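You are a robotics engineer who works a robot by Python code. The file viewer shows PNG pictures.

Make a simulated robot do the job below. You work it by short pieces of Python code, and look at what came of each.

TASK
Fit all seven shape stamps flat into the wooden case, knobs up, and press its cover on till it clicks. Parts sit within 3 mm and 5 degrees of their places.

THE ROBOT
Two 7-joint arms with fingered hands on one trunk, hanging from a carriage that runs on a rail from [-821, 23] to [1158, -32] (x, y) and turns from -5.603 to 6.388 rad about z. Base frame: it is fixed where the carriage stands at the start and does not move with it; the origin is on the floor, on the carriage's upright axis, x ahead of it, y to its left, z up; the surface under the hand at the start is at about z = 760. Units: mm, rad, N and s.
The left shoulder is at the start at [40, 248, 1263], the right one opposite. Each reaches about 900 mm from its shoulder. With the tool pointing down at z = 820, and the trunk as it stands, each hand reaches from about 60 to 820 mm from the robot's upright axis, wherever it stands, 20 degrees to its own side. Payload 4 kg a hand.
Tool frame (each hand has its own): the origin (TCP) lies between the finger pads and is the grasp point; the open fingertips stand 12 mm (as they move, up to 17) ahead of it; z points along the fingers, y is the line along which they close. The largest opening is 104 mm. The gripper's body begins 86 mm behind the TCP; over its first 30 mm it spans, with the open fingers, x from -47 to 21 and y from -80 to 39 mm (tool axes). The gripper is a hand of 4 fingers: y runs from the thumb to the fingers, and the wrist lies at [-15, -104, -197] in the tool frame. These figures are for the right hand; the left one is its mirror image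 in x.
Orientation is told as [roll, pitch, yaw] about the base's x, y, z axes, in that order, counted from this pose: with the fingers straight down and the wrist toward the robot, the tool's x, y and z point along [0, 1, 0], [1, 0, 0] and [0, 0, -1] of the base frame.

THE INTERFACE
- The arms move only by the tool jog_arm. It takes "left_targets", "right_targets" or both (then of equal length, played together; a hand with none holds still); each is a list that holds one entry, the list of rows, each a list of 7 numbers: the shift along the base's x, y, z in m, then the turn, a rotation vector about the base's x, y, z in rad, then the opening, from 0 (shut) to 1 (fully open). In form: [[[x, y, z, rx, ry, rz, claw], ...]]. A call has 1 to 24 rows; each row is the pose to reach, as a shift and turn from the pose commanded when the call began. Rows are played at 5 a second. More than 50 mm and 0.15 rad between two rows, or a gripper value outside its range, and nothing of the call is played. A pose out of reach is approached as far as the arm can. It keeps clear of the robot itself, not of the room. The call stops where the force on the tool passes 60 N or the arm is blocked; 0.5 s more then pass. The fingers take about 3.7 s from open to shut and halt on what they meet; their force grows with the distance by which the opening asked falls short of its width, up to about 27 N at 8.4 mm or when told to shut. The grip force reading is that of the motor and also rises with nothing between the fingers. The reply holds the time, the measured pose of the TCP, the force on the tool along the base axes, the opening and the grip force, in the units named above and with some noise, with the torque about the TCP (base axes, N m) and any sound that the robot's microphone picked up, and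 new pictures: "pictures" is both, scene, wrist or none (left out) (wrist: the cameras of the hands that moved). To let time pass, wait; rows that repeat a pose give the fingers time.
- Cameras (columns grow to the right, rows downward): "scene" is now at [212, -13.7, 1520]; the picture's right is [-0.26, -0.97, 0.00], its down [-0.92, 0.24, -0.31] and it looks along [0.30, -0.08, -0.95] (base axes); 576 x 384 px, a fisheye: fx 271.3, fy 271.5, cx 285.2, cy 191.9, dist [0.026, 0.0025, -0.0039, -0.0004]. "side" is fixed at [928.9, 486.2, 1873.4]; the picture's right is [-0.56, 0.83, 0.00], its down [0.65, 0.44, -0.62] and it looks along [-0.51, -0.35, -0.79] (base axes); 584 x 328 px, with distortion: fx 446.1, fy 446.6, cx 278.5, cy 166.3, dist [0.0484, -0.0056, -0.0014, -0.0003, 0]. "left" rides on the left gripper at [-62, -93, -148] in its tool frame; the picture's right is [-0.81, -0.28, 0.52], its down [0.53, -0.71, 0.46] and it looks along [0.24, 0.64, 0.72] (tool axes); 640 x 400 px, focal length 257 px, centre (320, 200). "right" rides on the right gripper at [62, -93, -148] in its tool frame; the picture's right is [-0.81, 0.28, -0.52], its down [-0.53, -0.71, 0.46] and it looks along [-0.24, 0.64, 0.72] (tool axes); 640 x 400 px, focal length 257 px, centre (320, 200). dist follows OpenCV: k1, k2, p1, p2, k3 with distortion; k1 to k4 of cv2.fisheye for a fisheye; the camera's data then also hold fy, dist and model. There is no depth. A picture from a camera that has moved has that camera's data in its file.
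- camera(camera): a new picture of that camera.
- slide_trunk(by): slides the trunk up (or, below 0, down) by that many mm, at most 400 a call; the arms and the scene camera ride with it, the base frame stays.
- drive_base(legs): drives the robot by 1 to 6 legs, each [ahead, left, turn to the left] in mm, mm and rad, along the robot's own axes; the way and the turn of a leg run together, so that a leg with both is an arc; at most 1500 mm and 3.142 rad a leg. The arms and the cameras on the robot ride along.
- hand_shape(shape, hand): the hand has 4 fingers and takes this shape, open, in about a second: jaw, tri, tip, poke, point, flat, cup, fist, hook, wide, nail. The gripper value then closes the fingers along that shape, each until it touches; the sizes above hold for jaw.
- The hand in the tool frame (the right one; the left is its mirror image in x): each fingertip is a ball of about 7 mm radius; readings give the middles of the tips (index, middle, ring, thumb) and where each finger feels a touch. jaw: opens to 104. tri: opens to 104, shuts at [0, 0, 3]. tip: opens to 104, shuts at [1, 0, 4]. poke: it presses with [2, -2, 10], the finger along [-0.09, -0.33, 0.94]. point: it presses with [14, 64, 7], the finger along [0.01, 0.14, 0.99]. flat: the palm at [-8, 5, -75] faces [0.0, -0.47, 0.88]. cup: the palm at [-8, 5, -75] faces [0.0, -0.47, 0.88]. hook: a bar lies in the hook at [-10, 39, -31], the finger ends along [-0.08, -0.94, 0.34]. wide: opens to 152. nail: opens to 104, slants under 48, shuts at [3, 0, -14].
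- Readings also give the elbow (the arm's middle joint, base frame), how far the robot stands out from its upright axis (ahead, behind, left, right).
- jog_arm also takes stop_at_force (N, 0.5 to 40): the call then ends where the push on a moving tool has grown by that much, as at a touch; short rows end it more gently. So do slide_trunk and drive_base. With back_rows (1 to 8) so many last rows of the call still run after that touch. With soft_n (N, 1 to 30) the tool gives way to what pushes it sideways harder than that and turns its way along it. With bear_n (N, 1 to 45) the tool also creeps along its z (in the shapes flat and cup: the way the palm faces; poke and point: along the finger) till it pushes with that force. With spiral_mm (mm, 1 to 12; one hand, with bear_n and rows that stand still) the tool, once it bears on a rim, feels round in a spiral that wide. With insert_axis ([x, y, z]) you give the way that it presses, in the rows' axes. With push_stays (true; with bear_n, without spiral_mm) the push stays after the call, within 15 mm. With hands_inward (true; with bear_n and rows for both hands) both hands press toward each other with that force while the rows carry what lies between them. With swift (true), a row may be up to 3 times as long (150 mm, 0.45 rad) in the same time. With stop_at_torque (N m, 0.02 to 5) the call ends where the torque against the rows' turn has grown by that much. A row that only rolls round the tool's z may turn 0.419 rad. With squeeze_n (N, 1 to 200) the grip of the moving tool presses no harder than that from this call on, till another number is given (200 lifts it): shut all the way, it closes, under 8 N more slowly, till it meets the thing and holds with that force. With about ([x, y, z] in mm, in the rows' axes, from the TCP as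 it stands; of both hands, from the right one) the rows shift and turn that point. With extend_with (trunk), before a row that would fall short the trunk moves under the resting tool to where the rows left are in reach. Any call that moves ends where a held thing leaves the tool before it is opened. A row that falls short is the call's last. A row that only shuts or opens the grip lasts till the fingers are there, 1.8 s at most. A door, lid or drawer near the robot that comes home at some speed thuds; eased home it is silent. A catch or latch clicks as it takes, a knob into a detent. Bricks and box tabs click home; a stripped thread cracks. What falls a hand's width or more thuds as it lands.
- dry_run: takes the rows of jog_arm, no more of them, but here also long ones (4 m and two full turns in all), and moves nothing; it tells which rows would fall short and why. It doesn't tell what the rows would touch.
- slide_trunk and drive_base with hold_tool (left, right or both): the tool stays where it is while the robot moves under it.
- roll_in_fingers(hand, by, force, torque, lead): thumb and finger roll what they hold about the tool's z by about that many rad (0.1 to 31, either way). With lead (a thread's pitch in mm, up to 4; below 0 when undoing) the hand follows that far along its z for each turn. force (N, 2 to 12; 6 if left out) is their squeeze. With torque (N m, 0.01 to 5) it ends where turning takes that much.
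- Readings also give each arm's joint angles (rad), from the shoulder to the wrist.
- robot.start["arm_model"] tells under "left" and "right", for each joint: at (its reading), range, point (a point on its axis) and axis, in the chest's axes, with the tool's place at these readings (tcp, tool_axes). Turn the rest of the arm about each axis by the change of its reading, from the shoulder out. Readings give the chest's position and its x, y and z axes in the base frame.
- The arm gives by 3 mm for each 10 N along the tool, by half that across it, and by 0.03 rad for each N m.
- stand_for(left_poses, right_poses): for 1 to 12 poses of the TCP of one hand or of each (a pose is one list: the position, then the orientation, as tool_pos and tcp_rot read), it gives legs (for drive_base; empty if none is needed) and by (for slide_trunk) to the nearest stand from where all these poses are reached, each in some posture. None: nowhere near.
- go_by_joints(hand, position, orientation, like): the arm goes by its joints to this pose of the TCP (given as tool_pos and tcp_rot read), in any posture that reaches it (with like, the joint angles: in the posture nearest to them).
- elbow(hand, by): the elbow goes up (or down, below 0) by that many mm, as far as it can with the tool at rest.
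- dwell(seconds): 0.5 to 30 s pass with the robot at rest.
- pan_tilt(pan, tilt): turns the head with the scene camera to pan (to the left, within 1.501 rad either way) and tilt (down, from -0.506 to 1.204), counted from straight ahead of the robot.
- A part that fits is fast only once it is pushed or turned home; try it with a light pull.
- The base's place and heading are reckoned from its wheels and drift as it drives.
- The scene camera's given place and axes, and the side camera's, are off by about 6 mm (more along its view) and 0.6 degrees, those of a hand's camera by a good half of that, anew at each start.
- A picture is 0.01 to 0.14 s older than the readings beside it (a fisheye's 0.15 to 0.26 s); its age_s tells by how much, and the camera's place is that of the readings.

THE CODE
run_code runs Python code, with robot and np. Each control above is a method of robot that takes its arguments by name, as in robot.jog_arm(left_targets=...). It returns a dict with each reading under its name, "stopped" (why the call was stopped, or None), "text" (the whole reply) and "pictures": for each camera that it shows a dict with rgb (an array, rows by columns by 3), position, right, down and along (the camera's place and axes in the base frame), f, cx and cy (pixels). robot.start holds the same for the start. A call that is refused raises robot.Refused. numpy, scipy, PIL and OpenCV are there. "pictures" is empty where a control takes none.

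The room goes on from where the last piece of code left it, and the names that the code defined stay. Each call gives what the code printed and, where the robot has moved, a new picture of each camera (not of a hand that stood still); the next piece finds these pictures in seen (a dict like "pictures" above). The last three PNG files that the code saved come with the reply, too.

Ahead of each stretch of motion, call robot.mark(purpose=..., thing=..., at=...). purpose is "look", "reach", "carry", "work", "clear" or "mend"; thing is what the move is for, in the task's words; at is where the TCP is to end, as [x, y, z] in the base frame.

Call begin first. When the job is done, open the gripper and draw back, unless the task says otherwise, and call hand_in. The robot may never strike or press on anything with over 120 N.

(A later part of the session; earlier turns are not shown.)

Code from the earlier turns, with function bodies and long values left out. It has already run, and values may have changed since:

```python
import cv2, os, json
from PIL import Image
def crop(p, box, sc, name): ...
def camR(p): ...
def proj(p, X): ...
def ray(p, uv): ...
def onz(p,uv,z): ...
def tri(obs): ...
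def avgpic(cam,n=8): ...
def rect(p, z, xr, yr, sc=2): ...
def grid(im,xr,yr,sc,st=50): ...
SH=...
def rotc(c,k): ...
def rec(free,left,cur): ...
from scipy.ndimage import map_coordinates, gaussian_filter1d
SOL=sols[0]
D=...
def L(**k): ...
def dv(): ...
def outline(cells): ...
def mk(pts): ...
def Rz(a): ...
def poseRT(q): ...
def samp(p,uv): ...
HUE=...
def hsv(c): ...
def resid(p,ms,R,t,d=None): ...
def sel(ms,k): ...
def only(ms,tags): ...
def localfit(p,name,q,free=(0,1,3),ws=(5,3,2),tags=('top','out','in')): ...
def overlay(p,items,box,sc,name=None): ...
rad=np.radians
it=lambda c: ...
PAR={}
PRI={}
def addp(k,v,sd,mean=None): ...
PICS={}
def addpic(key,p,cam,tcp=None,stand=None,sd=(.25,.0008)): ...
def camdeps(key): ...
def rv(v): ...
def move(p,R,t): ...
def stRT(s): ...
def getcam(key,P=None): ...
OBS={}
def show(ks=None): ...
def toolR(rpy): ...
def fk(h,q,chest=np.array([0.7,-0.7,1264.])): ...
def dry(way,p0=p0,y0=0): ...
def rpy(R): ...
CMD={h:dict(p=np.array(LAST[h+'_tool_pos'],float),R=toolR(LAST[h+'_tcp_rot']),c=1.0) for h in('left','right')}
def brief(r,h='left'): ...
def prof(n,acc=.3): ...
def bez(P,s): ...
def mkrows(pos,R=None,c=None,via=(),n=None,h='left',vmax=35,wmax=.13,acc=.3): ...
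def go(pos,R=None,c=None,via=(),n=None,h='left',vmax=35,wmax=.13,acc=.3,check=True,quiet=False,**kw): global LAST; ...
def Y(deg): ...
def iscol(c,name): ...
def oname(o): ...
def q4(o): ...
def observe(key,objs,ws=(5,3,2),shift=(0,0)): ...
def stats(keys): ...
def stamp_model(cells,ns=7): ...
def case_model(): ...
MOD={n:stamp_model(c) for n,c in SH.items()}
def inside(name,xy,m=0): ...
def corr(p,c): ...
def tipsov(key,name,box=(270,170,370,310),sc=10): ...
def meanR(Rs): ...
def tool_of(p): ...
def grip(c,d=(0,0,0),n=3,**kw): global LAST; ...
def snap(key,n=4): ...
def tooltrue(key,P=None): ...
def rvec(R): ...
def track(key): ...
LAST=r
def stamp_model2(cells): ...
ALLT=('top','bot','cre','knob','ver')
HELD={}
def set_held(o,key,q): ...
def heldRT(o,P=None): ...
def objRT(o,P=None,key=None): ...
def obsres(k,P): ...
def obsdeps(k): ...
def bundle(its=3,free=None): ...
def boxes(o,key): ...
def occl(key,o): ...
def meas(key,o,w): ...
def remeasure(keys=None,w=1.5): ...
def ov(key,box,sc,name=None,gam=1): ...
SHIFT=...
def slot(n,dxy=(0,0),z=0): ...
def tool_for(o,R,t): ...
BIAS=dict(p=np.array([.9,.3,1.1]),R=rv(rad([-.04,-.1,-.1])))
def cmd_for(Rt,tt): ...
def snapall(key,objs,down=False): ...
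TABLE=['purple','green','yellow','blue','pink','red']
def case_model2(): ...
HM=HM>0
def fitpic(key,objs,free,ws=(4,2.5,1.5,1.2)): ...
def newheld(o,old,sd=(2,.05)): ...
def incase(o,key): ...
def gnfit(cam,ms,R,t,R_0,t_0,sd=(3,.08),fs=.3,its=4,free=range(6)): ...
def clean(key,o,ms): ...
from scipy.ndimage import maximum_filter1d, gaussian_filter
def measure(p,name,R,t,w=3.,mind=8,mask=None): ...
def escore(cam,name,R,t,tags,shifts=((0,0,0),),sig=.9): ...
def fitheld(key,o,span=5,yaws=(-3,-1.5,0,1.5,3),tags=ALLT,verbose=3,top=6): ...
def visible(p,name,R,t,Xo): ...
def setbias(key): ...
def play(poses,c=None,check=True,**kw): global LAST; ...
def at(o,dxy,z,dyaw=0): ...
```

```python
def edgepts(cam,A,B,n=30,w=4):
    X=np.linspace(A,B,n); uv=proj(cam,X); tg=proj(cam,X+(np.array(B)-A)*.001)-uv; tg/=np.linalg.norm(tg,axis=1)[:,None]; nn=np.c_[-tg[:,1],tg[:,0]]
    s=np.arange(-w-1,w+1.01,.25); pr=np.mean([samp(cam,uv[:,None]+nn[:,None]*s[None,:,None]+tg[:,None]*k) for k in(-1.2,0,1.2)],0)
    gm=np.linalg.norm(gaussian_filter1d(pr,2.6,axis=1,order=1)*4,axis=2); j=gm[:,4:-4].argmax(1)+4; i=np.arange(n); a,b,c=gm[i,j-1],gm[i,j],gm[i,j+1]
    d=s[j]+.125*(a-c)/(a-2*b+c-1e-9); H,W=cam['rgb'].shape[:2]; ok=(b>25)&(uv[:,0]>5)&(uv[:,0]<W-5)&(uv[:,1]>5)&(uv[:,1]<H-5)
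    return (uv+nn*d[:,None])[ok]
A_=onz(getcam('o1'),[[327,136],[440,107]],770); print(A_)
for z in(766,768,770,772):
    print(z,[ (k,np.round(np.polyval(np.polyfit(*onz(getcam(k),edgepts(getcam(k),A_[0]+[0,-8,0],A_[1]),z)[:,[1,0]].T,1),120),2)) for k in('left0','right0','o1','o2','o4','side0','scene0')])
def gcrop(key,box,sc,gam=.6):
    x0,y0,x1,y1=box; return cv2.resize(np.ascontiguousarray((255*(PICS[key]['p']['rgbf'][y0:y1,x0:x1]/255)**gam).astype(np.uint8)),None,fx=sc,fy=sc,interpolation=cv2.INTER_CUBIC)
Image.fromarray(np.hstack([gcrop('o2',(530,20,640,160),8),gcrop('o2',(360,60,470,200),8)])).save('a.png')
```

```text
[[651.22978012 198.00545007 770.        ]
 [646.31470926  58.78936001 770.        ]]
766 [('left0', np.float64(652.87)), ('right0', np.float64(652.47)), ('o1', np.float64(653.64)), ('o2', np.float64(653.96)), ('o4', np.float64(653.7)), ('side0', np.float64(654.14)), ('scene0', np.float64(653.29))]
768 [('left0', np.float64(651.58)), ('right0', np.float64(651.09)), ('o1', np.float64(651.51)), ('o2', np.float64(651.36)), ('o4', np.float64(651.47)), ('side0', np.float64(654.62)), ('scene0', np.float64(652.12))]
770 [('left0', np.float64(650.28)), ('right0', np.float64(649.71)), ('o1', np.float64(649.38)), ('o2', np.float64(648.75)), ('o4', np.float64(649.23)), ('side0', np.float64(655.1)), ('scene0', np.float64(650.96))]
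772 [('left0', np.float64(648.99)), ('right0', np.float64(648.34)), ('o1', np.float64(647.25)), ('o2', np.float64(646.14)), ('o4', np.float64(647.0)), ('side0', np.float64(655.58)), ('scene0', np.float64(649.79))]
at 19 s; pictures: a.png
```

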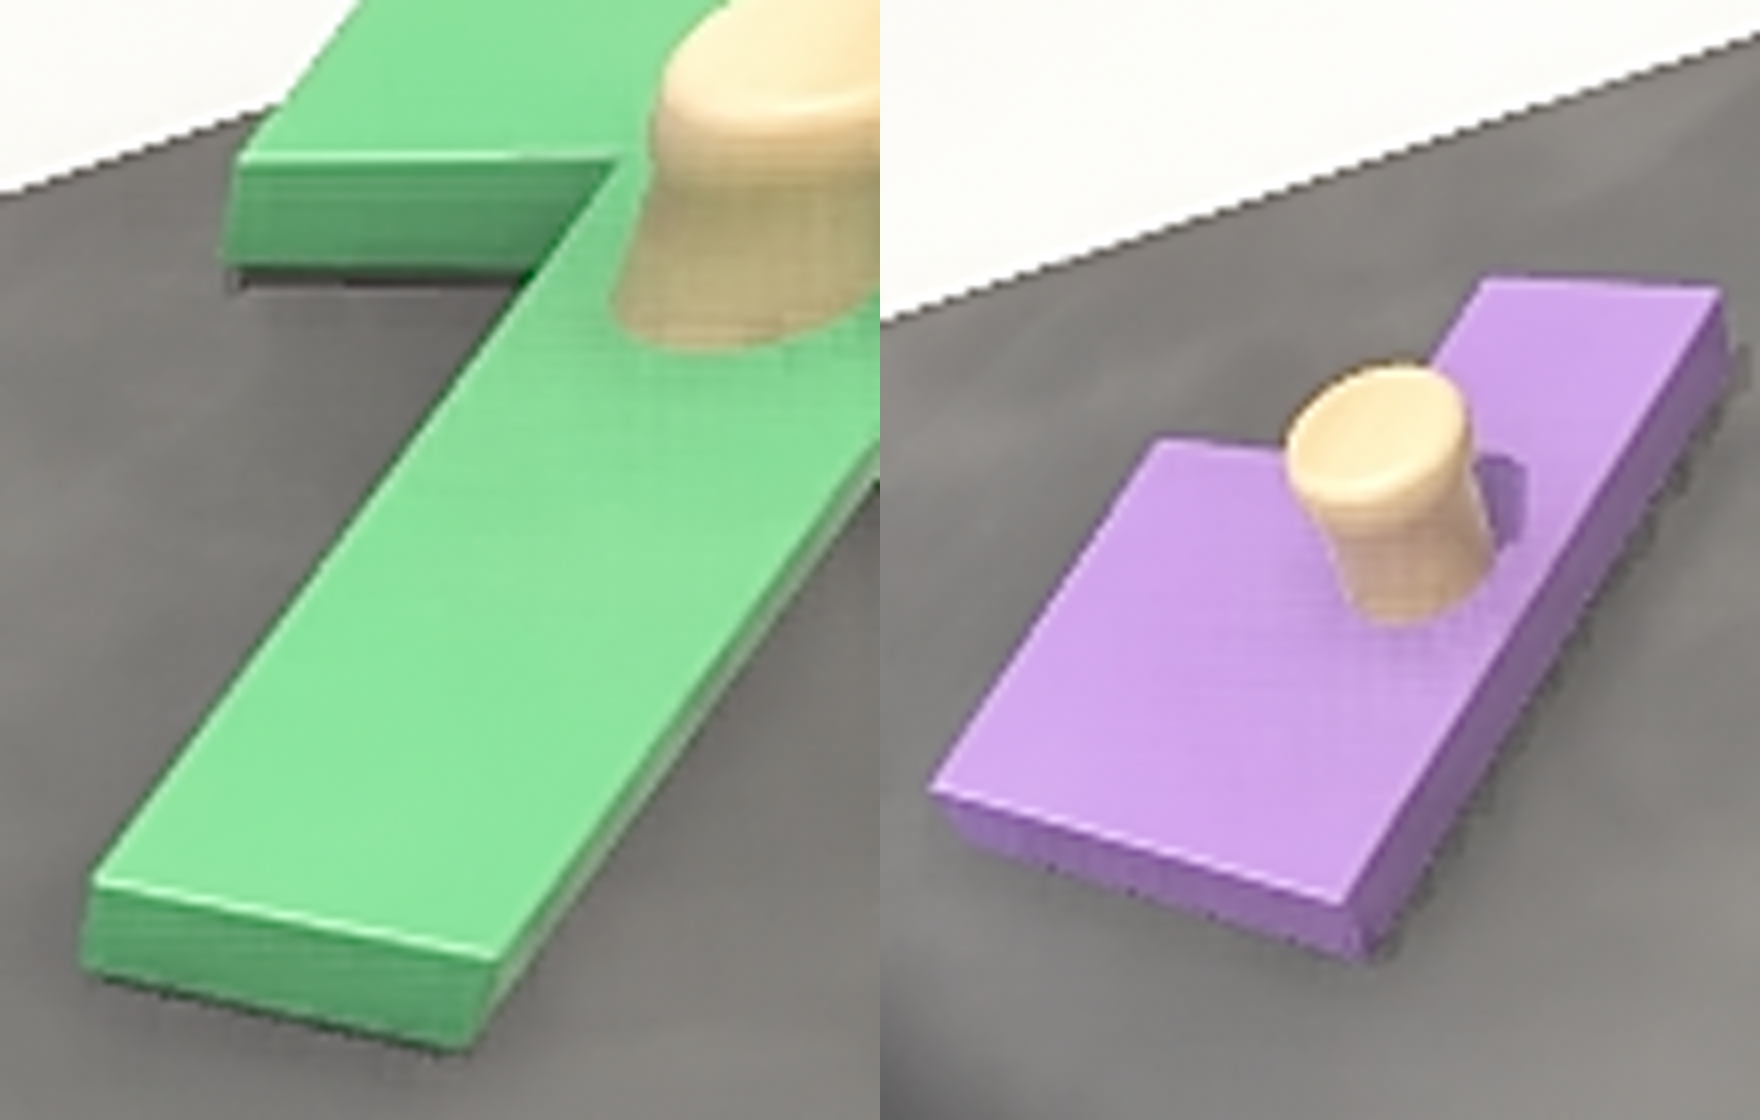

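```python
oldP=PRI['D']; D.update(rest=8.7); DN=list(D); addp('D',dv(),np.r_[oldP[1],.7],mean=np.r_[oldP[0],8.7])
for n,c in SH.items(): MOD[n]=stamp_model2(c)
MOD['case']=case_model2()
def objRT(o,P=None,key=None):
    P=P or PAR; q=P['o_'+o]
    if o in HELD:
        Rt,tt=tooltrue(PICS[key].get('hk',key),P); Rh,th=heldRT(o,P); return Rt@Rh,Rt@th+tt
    if '@c' in o:
        Rc,tc=objRT('case',P); R,t=poseRT([q[0],q[1],P['rest'][0],q[2]]); return Rc@R,Rc@t+tc
    if len(q)==3: return poseRT([q[0],q[1],P['z0'][0],q[2]])
    return poseRT(q)
addp('rest',[8.7],.7)
def obsdeps(k):
    key,o=k; d=camdeps(key)+['o_'+o,'z0','D']
    if o in HELD: d+=camdeps(PICS[key].get('hk',key))[1:]
    if '@c' in o: d+=['o_case','rest']
    return list(dict.fromkeys(d))
def rel(ds,R=None):
    C=CMD['left']; return [(C['p']+np.array(d,float),C['R'] if R is None else R) for d in ds]
r=play(rel([(1.1,.5,0),(2.25,.95,-.2)]),check=False)
robot.mark(purpose='clear',thing='orange L stamp',at=(CMD['left']['p']+[0,0,35]).tolist())
r=grip(.3,n=3)
def nominal(n):
    cs,k,(i,j)=SOL[n]; return np.array([(i-2.5)*D['pitch'],(j-2.5)*D['pitch'],k*np.pi/2])
def placed(o,d=None): addp('o_'+o,nominal(oname(o))+np.r_[SHIFT[oname(o)] if d is None else d,0][:3],[5,5,.1])
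def where(os_):
    for o in os_:
        d=PAR['o_'+o]-nominal(oname(o)); print('  ',o,'off',d[:2].round(2),'deg',round(np.degrees(d[2]),2))
placed('orange@c')
snapall('o7',TABLE+['case','orange@c'])
def meas(key,o,w):
    cam=getcam(key); cam['held']=o in HELD; cam['incase']='@c' in o or (PICS[key].get('down') and o in HELD)
    ms=clean(key,o,measure(cam,oname(o),*objRT(o,key=key),w=w,mask=occl(key,o)))
    if cam['incase'] and len(ms['idx']):
        m=MOD[oname(o)]; i=ms['idx']; R,t=objRT(o,key=key); Rc,tc=objRT('case')
        X=((m['A'][i]@dv()+m['N'][i]*5)@R.T+t-tc)@Rc; ij=np.floor(X[:,:2]/25+3).astype(int)
        occ=set().union(*[SOL[oname(o2)][0] for o2 in PICS[key]['objs'] if o2!=o and oname(o2) in SH and ('@c' in o2 or o2 in HELD)])
        fr=np.array([0<=a<6 and 0<=b<6 and not(a<2 and b<2) and (a,b) not in occ for a,b in ij])
        ms=sel(ms,np.isin(m['tag'][i],['top','cre','knob'])|(fr&(m['tag'][i]=='bot')))
    if len(ms['idx'])>=6: OBS[key,o]=ms
    else: OBS.pop((key,o),None)
fitpic('o7',['case'],['n_o7']); fitpic('o7',['orange@c'],['o_orange@c'],ws=(3,2,1.2)); bundle(2); track('o7'); where(['orange@c']); stats(['o7']); show(['rest'])
ov('o7',(295,190,395,335),9,'a.png');
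```

```text
time_s: 19.8 | tool_pos: [373.5, 127.0, 803.4] | tcp_rot: [0.025, -0.033, -1.188] | wrist_force: [-1.7, 0.4, 1.6] | wrist_torque: [-0.03, -0.02, 0.0] | opening: 5.9 | gripper_force: 7.9 | shape: tri | fingertips: [[-7.8, 5.9, 4.0], [10.1, 9.6, 2.2], [25.5, -5.0, -66.4], [-0.4, -12.2, 2.9]] | touch: [[-4.5, 3.5, 2.9], [7.4, 5.3, 2.7], -, [0.6, -6.6, 2.6]] | joint angles: [0.33, 0.962, -0.974, 2.056, 0.984, -0.756, -0.344] | elbow: [121.3, 500.0, 1072.6] | left joints allow a turn about the tool's z of: [3.491, -2.618] | stands out: [579.0, 94.0, 579.0, 383.0] | stops so far: 1
time_s: 21.7 | tool_pos: [374.4, 127.7, 803.9] | tcp_rot: [0.025, -0.033, -1.188] | wrist_force: [-0.4, 1.2, 0.8] | mean force: [-0.43, 0.13, 0.81] | wrist_torque: [0.03, 0.01, 0.0] | opening: 35.2 | gripper_force: 0.0 | shape: tri | fingertips: [[-9.6, 23.0, 3.9], [9.7, 22.2, 2.9], [24.7, -7.7, -55.4], [0.1, -25.2, 3.0]] | touch: [-, -, -, [-4.1, -29.6, 11.7]] | joint angles: [0.33, 0.962, -0.974, 2.056, 0.984, -0.757, -0.344] | elbow: [121.3, 500.0, 1072.6] | left joints allow a turn about the tool's z of: [3.491, -2.618] | stands out: [579.0, 94.0, 579.0, 383.0] | stops so far: 1
   o7 true [374.39 127.46 804.07] true-cmd [-0.56 -0.49  0.37] [0.06 0.07 0.09]
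   orange@c off [1.03 0.88] deg -0.06
('o7', 'case') 238 0.08; ('o7', 'orange@c') 84 0.15
rest [8.53] +- [0.28]
at 22 s; pictures: scene, left, side, a.png
```

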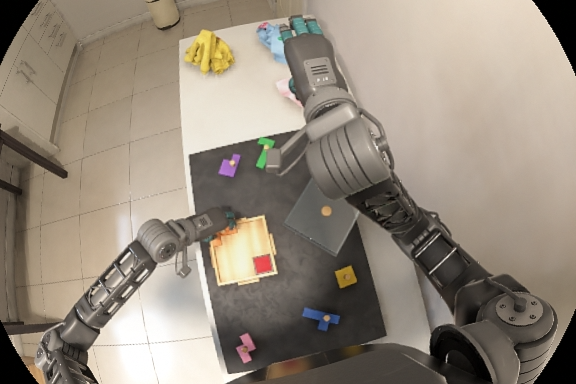

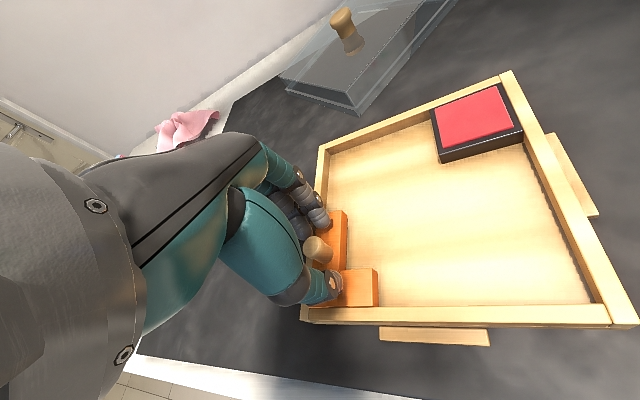

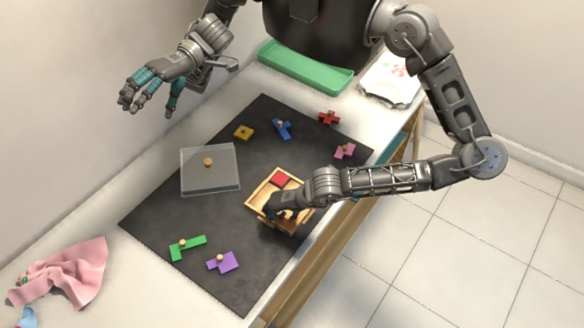

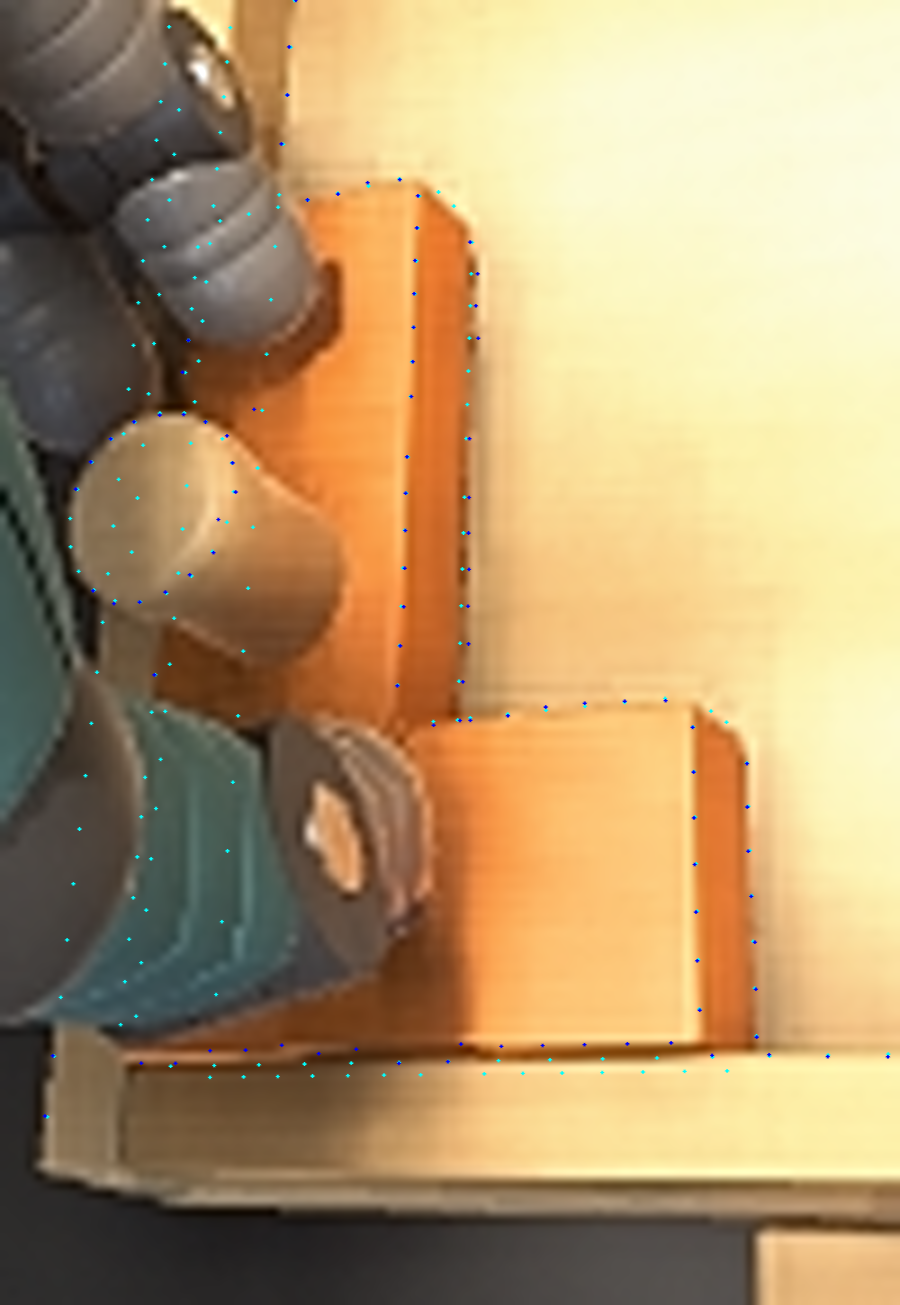

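```python
HM2=HM.astype(np.uint8); cv2.fillPoly(HM2,[np.array([(300,175),(312,190),(328,212),(338,240),(337,268),(326,277),(300,288),(280,240)],np.int32)],1); HM2=HM2>0
def virtcam(Rt,tt,ref='o7'):
    R0_,t0_=tooltrue(ref); R=Rt@R0_.T; return move(getcam(ref),R,tt-R@t0_)
def viewq(n,yg):
    Ro,to=objRT(n); Rt=Y(yg); tt=to+[0,0,23.5]; cam=virtcam(Rt,tt); cam['held']=True
    def vis(cam,n,R,t):
        Xo=MOD[n]['A']@dv(); uv=proj(cam,Xo@R.T+t); ok=visible(cam,n,R,t,Xo)&(uv[:,0]>4)&(uv[:,0]<635)&(uv[:,1]>4)&(uv[:,1]<395)
        ok[ok]&=~HM2[uv[ok,1].astype(int),uv[ok,0].astype(int)]; return dict(name=n,idx=np.where(ok)[0],uv=uv[ok]),Xo
    ms,Xo=vis(cam,n,Ro,to)
    J=np.array([resid(cam,ms,rv(e[3:]*1e-4)@Ro,to+e[:3]*1e-4)/1e-4 for e in np.eye(6)]).T/.4
    C=np.linalg.inv(J.T@J+np.diag([1/9]*3+[1/.05**2]*3)); X=Xo@Ro.T
    sg=max(np.sqrt(np.trace((G:=np.c_[np.eye(3),np.cross(np.eye(3),x).T][:2])@C@G.T)) for x in X[::5])
    Rs,ts=slot(n,z=22); R=Rs@Ro.T; m2,_=vis(move(cam,R,ts-R@to),'case',*objRT('case'))
    return len(ms['idx']),round(sg,2),len(m2['idx'])
def dryp(way):
    C=CMD['left']; y0=np.degrees(rpy(C['R'])[2]); rows=[]; py=y0; pp=C['p']
    for w in way:
        k=int(abs(w[3]-py)//60)+1
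        for s in np.arange(1,k+1)/k:
            rows.append([*map(float,(pp+(np.array(w[:3])-pp)*s-C['p'])/1000),*map(float,rvec(Y(py+(w[3]-py)*s)@C['R'].T)),.3])
        py=w[3]; pp=np.array(w[:3])
    return robot.dry_run(left_targets=[rows])['text'].split('\n')[0][:120]
for n,dy in(('green',-146),('purple',-152)):
    for yg in range(-60,101,15):
        a=objRT(n)[1]+[0,0,25]; b=slot(n,z=33)[1]
        print(n,yg,yg+dy,viewq(n,yg),dryp([[*(a+[0,0,35]),yg],[*a,yg],[*(a+[0,0,50]),yg],[*(b+[0,0,40]),yg+dy-4],[*b,yg+dy-8]]))
```

```text
green -60 -206 (28, np.float64(1.18), 191) every row is in reach
green -45 -191 (63, np.float64(0.39), 171) every row is in reach
green -30 -176 (80, np.float64(0.37), 201) every row is in reach
green -15 -161 (73, np.float64(1.93), 173) every row is in reach
green 0 -146 (82, np.float64(0.54), 184) every row is in reach
green 15 -131 (83, np.float64(0.43), 223) every row is in reach
green 30 -116 (82, np.float64(0.4), 212) every row is in reach
green 45 -101 (63, np.float64(1.82), 275) every row is in reach
green 60 -86 (71, np.float64(0.34), 256) every row is in reach
green 75 -71 (64, np.float64(0.55), 263) left hand would fall short: row 3, 4, 5 (row 3: joint 2 at its end (1 is at the shoulder); short by 7.0 mm and 0.052 rad
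green 90 -56 (56, np.float64(0.78), 270) left hand would fall short: row 3, 4, 5 (row 3: joint 2 at its end (1 is at the shoulder); short by 20.0 mm and 0.192 ra
purple -60 -212 (53, np.float64(0.46), 231) every row is in reach
purple -45 -197 (41, np.float64(1.0), 217) every row is in reach
purple -30 -182 (70, np.float64(0.35), 187) every row is in reach
purple -15 -167 (80, np.float64(0.29), 215) every row is in reach
purple 0 -152 (51, np.float64(1.92), 228) every row is in reach
purple 15 -137 (60, np.float64(0.59), 255) every row is in reach
purple 30 -122 (60, np.float64(0.61), 314) every row is in reach
purple 45 -107 (55, np.float64(0.69), 290) every row is in reach
purple 60 -92 (52, np.float64(0.51), 267) every row is in reach
purple 75 -77 (59, np.float64(0.49), 273) every row is in reach
purple 90 -62 (60, np.float64(0.42), 267) every row is in reach
at 22 s; pictures: scene, side
```

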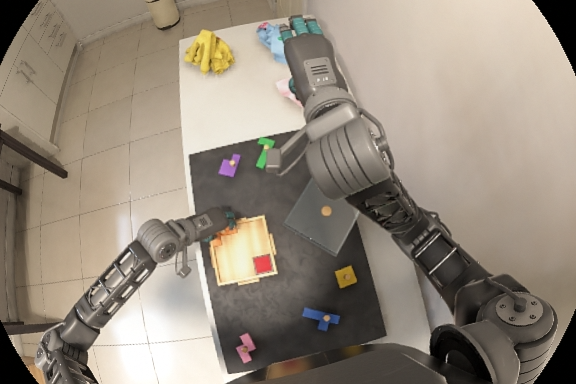

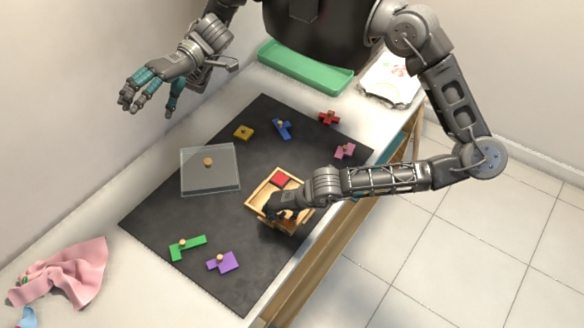

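```python
def hop(pos,R,zc,c=None,clear0=0,clear1=0,vmax=38,wmax=.14,**kw):
    # up to zc, across, down; clear0/clear1: rows spent rising/sinking before/after the sideways part
    C=CMD['left']; pos=np.array(pos,float); w=rvec(R@C['R'].T); d=pos[:2]-C['p'][:2]
    for k in range(3,25-clear0-clear1):
        for acc in(.3,.2,.12):
            s=prof(k,acc); ds=np.diff(np.r_[0,s]).max(); good=ds*np.linalg.norm(d)<=vmax and ds*np.linalg.norm(w)<=wmax
            if good or k<12: break
        if good: break
    s=np.r_[np.zeros(clear0),s,np.ones(clear1)]; n=len(s); sm=lambda x:(lambda u:u*u*(3-2*u))(np.clip(x,0,1))
    i=np.arange(1,n+1); z=C['p'][2]+(zc-C['p'][2])*sm(i/(clear0+1.5))+(pos[2]-zc)*(1-sm((n-i)/(clear1+2)))
    return play([(np.r_[C['p'][:2]+d*a,b],rv(w*a)@C['R']) for a,b in zip(s,z)],c=c,**kw)
GZ=25.5
def grasp_pose(n,yg): 
    R=Y(yg); return R,objRT(n)[1]+[0,0,GZ]-R@np.array([.6,-.3,0])
setbias('o7'); BIAS['p']+=[.3,.3,-.8]; BIAS['R']=np.eye(3)
pos,R=cmd_for(*grasp_pose('green',-32))
robot.mark(purpose='reach',thing='green L stamp',at=pos.tolist())
r=hop(pos,R,836,c=.33,clear0=2,clear1=2)
def look(key,objs,others=False,ws=(4,2.5,1.5,1.2),down=False,fix=None):
    if others: snapall(key,objs,down)
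    else: snap(key); PICS[key].update(objs=list(objs),down=down)
    fitpic(key,fix or [o for o in objs if o not in HELD],['n_'+key],ws=ws); track(key)
look('g1',TABLE+['case','orange@c']); bundle(2); stats(['g1']); show(['o_green','z0']); track('g1')
print('to go',(grasp_pose('green',-32)[1]-tooltrue('g1')[1]).round(2))
ov('g1',(220,100,640,400),3.5,'a.png');
```

```text
time_s: 24.9 | tool_pos: [590.4, -52.0, 798.6] | tcp_rot: [-0.001, -0.003, -0.56] | wrist_force: [0.4, 0.8, 0.1] | wrist_torque: [0.0, 0.01, 0.03] | opening: 35.7 | gripper_force: 0.0 | shape: tri | fingertips: [[-9.0, 24.3, 4.1], [9.2, 22.7, 4.0], [24.7, -7.7, -55.4], [0.0, -25.3, 2.8]] | joint angles: [0.663, 0.108, -0.946, 1.223, 0.398, -0.953, 0.305] | elbow: [252.1, 255.4, 1015.4] | left joints allow a turn about the tool's z of: [1.222, -1.222] | stands out: [652.0, 94.0, 339.0, 383.0] | stops so far: 1
   g1 true [590.79 -51.89 797.67] true-cmd [-0.93 -1.89 -0.2 ] [-0.01 -0.05 -0.07]
('g1', 'purple') 29 0.23; ('g1', 'green') 87 0.08
o_green [591.65 -49.68 -35.27] +- [0.52 0.53 0.1 ]
z0 [771.72] +- [1.9]
   g1 true [590.94 -52.02 797.77] true-cmd [-0.78 -2.03 -0.09] [-0.02 -0.05 -0.07]
to go [ 0.65  1.68 -0.55]
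at 25 s; pictures: scene, left, side, a.png
```

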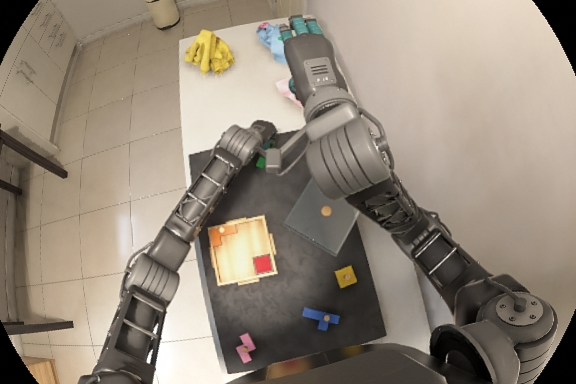

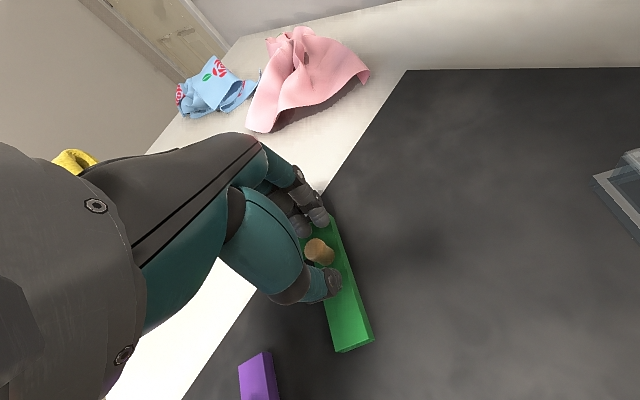

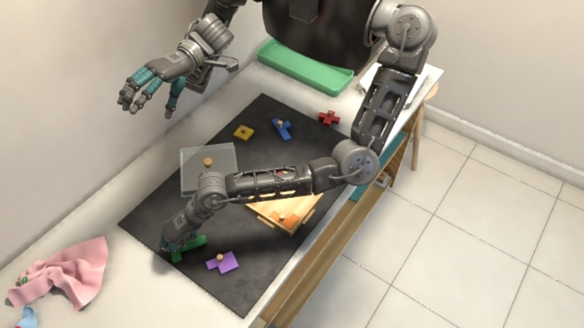

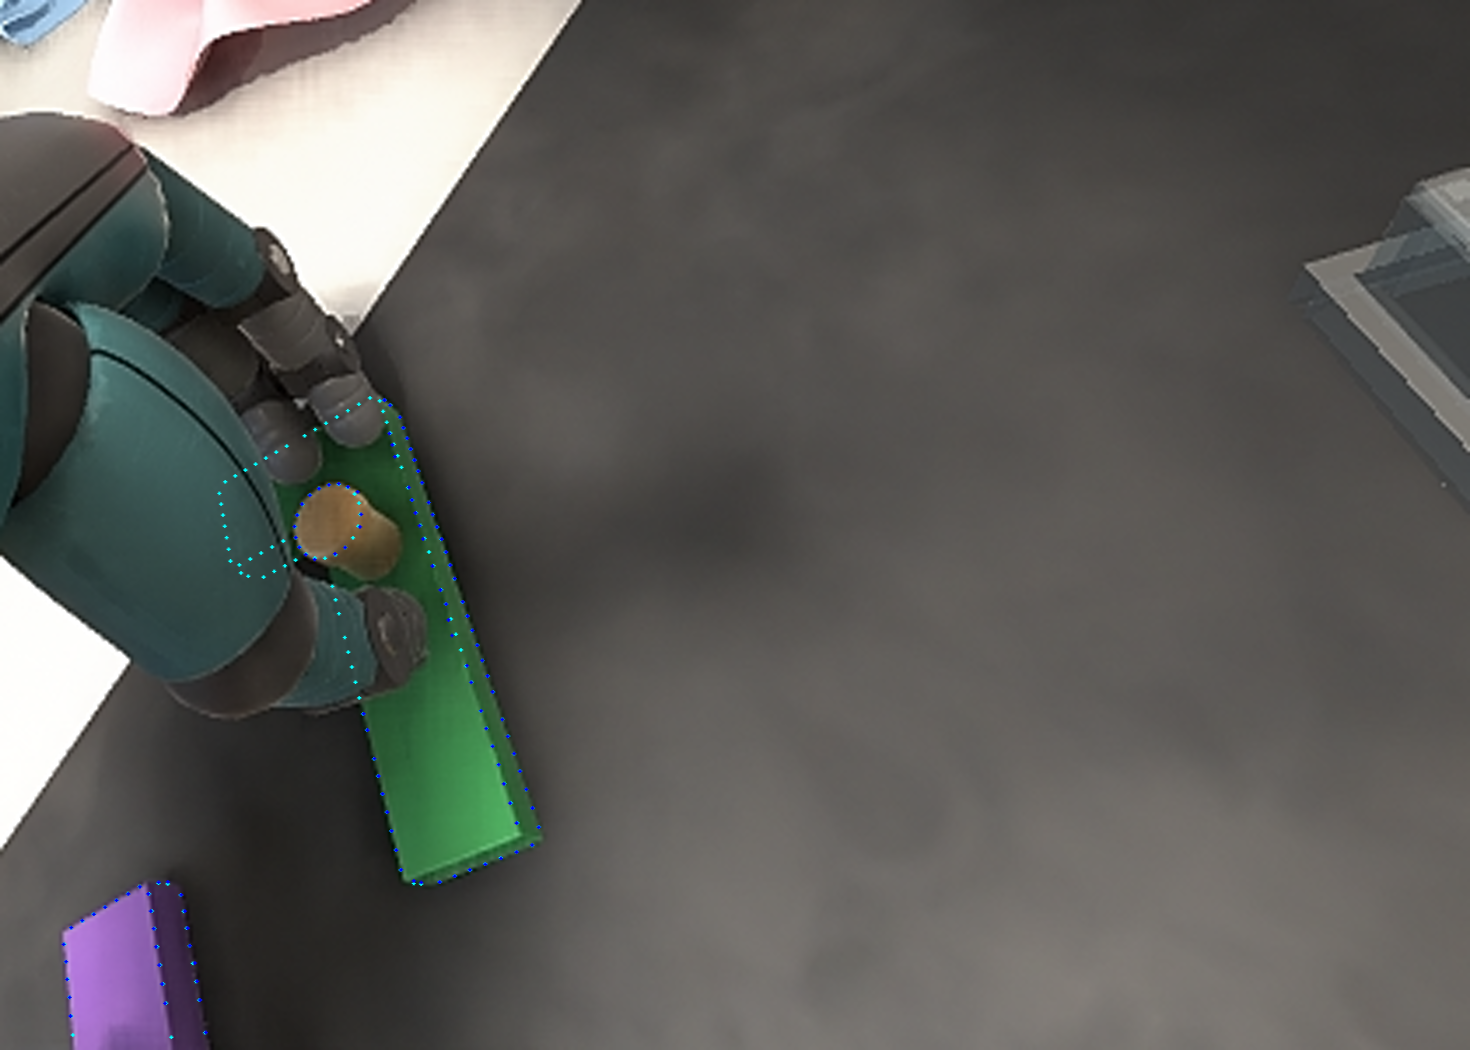

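```python
def pick(n,yg,key,lift=52,sq=8):
    global LAST
    d=grasp_pose(n,yg)[1]-tooltrue(key)[1]
    r=grip(0,d,n=6,squeeze_n=sq)
    robot.mark(purpose='carry',thing=NAMES[n],at=slot(n,z=33)[1].tolist())
    r=play(rel([(0,0,lift*s) for s in(0,.04,.16,.4,.68,.9,1)]),check=False)
NAMES={'green':'green L stamp','purple':'purple P stamp','pink':'pink S stamp','blue':'blue Y stamp','red':'red cross stamp','yellow':'yellow square stamp'}
def initheld(n,key,o):
    Rt,tt=tooltrue(key); Ro,to=objRT(n); HELD[o]=rv(rad([2,-2,-2]))@Rt.T@Ro; addp('o_'+o,[1.3,-.6,24,0,0,0],[5]*3+[.2]*3)
def circ(P):
    P=np.array(P,float)[:,:2]; A=2*(P[1:]-P[0]); b=(P[1:]**2).sum(1)-(P[0]**2).sum(); c=np.linalg.solve(A,b); return c.round(2),np.linalg.norm(P[0]-c).round(2)
pick('green',-32,'g1'); TABLE.remove('green')
initheld('green','g1','green@h'); look('g2',TABLE+['green@h']); fitheld('g2','green@h',yaws=(-6,-4,-2,0,2,4,6)); stats(['g2']); print(circ(np.array(LAST['left_fingertips'])[[0,1,3]]))
ov('g2',(280,195,400,370),7,'a.png',gam=.7);
```

```text
time_s: 26.6 | tool_pos: [592.7, -50.1, 797.4] | tcp_rot: [0.001, -0.005, -0.56] | wrist_force: [0.3, -0.4, -0.4] | mean force: [0.17, 0.0, -0.17] | wrist_torque: [-0.02, -0.02, 0.01] | opening: 7.4 | gripper_force: 8.2 | shape: tri | fingertips: [[-8.8, 6.1, 3.9], [8.7, 8.2, 3.7], [24.7, -7.7, -55.4], [0.6, -16.1, 3.3]] | touch: [[-4.0, 2.4, 2.7], [5.1, 3.7, 3.1], -, [1.0, -8.7, 2.0]] | joint angles: [0.663, 0.112, -0.946, 1.223, 0.4, -0.949, 0.302] | elbow: [255.7, 259.8, 1020.8] | left joints allow a turn about the tool's z of: [1.222, -1.222] | stands out: [644.0, 94.0, 340.0, 383.0] | stops so far: 1
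time_s: 28.4 | tool_pos: [590.8, -48.3, 849.7] | tcp_rot: [0.001, -0.005, -0.56] | wrist_force: [0.0, 0.3, -0.2] | wrist_torque: [-0.05, -0.03, -0.02] | opening: 8.3 | gripper_force: 8.1 | shape: tri | fingertips: [[-9.3, 6.6, 2.4], [9.5, 10.5, 3.2], [24.7, -4.9, -65.0], [0.2, -11.8, 1.5]] | touch: [[-4.6, 4.4, 2.8], [5.6, 5.7, 3.8], -, [-0.3, -5.7, 2.3]] | joint angles: [0.691, 0.14, -0.916, 1.353, 0.422, -1.08, 0.314] | elbow: [261.3, 268.8, 1025.3] | left joints allow a turn about the tool's z of: [1.396, -1.396] | stands out: [644.0, 94.0, 348.0, 383.0] | stops so far: 1
   g2 true [591.53 -48.35 849.05] true-cmd [-0.84 -0.03 -0.27] [-0.06 -0.07 -0.03]
    72.6 1002 knob [1.65 0.91 3.62] axis [1.09 3.03]
    72.6 1002 knob [1.65 0.91 3.62] axis [1.09 3.03]
    72.6 1002 knob [1.65 0.91 3.62] axis [1.09 3.03]
('g2', 'purple') 34 0.21; ('g2', 'green@h') 80 0.07
(array([1.74, 0.65]), np.float64(12.54))
at 28 s; pictures: scene, left, side, a.png
```

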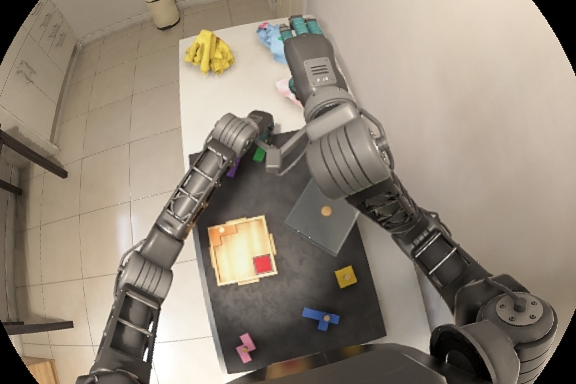

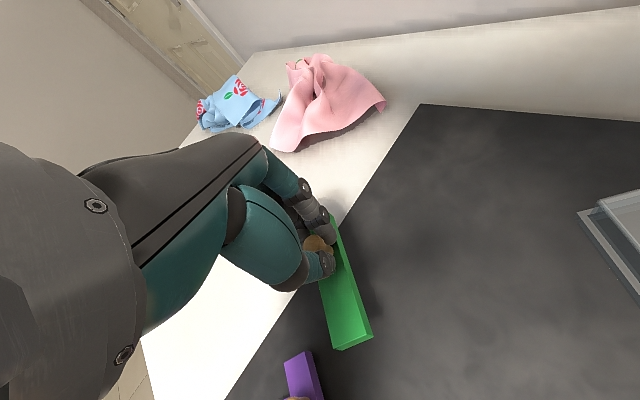

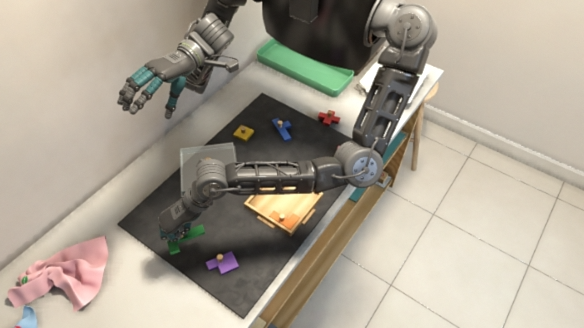

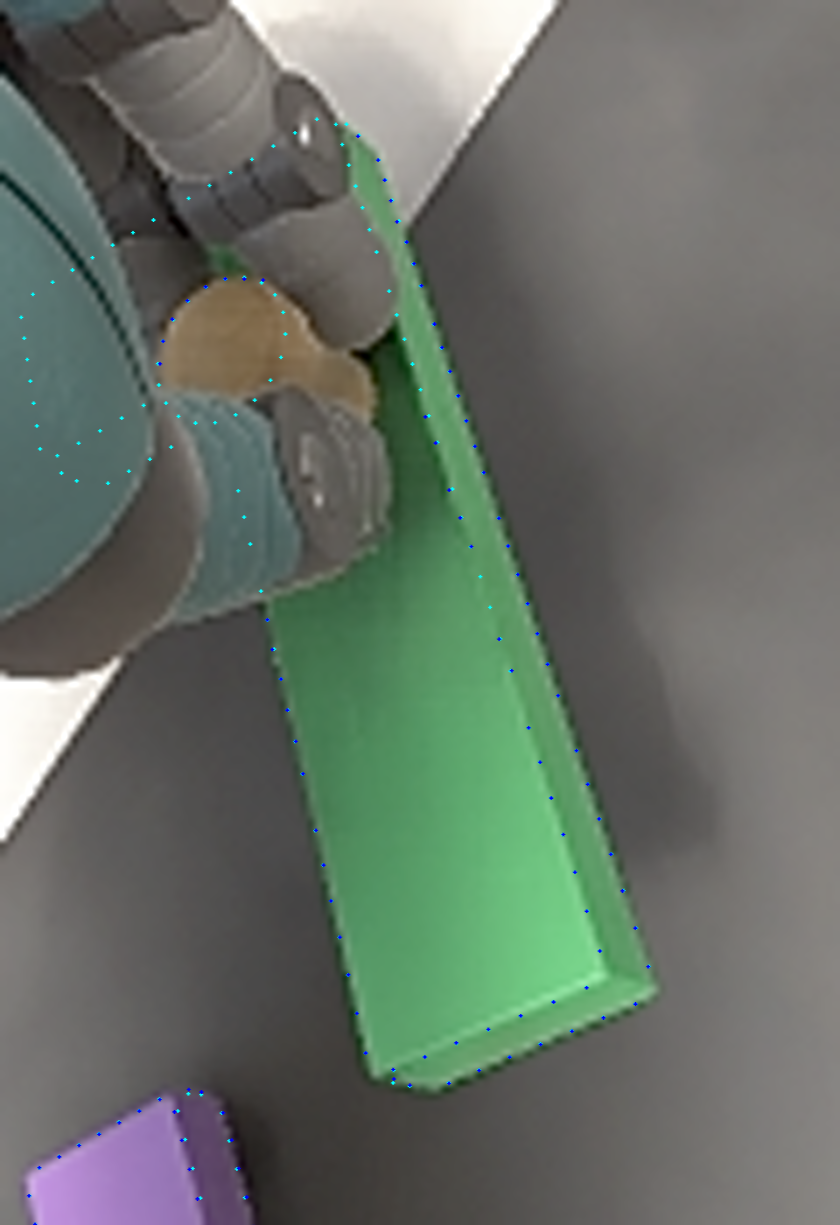

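```python
BIAS['p']=np.array([-.7,-.3,.2]); BIAS['R']=np.eye(3)
pos,R=at('green@h',(.3,-.8),27); print(pos,np.degrees(rpy(R)))
r=hop(pos,R,850,clear0=0,clear1=1)
IN=['orange@c']
def lookheld(key,old,down=False,span=3,box=(280,185,420,380),sc=7):
    o=oname(old)+'@h'+key; newheld(o,old); look(key,TABLE+['case']+IN+[o],others=True,down=down)
    fitheld(key,o,span=span,verbose=2,tags=('top','cre','knob') if down else ALLT); bundle(2); track(key); stats([key]); incase(o,key); where(IN)
    print('  tips centre',circ(np.array(LAST['left_fingertips'])[[0,1,3]]))
    ov(key,box,sc,'a.png',gam=.8); ov(key,(140,0,640,400),3,'b.png'); return o
o=lookheld('g3','green@h')
```

```text
[278.22158235 155.74310776 822.05874547] [   1.08929817   -3.03383159 -179.14402558]
time_s: 33.3 | tool_pos: [277.0, 155.8, 822.0] | tcp_rot: [0.016, -0.055, -3.13] | wrist_force: [-0.6, -0.6, 0.1] | wrist_torque: [-0.01, -0.01, 0.0] | opening: 7.8 | gripper_force: 8.0 | shape: tri | fingertips: [[-9.3, 6.6, 2.4], [8.6, 8.4, 3.1], [24.8, -3.6, -66.4], [0.2, -11.8, 1.5]] | touch: [[-5.1, 4.2, 2.4], [6.0, 5.8, 3.6], -, [1.0, -6.8, 1.4]] | joint angles: [0.661, 0.726, -1.23, 1.895, 1.494, -1.791, -2.007] | elbow: [207.4, 442.4, 1062.3] | left joints allow a turn about the tool's z of: [2.094, -4.538] | stands out: [579.0, 94.0, 516.0, 383.0] | stops so far: 1
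   g3 true [278.45 155.6  822.16] true-cmd [ 0.23 -0.15  0.1 ] [ 0.25 -0.   -0.09]
    59.9 989 knob [2.52 0.99 3.92] axis [3.85 2.88]
    59.9 987 knob [2.52 0.99 3.91] axis [3.85 2.86]
   g3 true [277.94 156.03 822.03] true-cmd [-0.28  0.28 -0.03] [ 0.26  0.   -0.15]
('g3', 'pink') 83 0.08; ('g3', 'case') 157 0.08; ('g3', 'orange@c') 22 0.13; ('g3', 'green@hg3') 71 0.08
   green@hg3 from its place [ 1.16 -0.51 26.53] rot [ 2.97  0.34 -1.37]
   orange@c off [1.04 0.85] deg -0.07
  tips centre (array([ 0.41, -0.04]), np.float64(11.76))
at 33 s; pictures: scene, left, side, a.png, b.png
```

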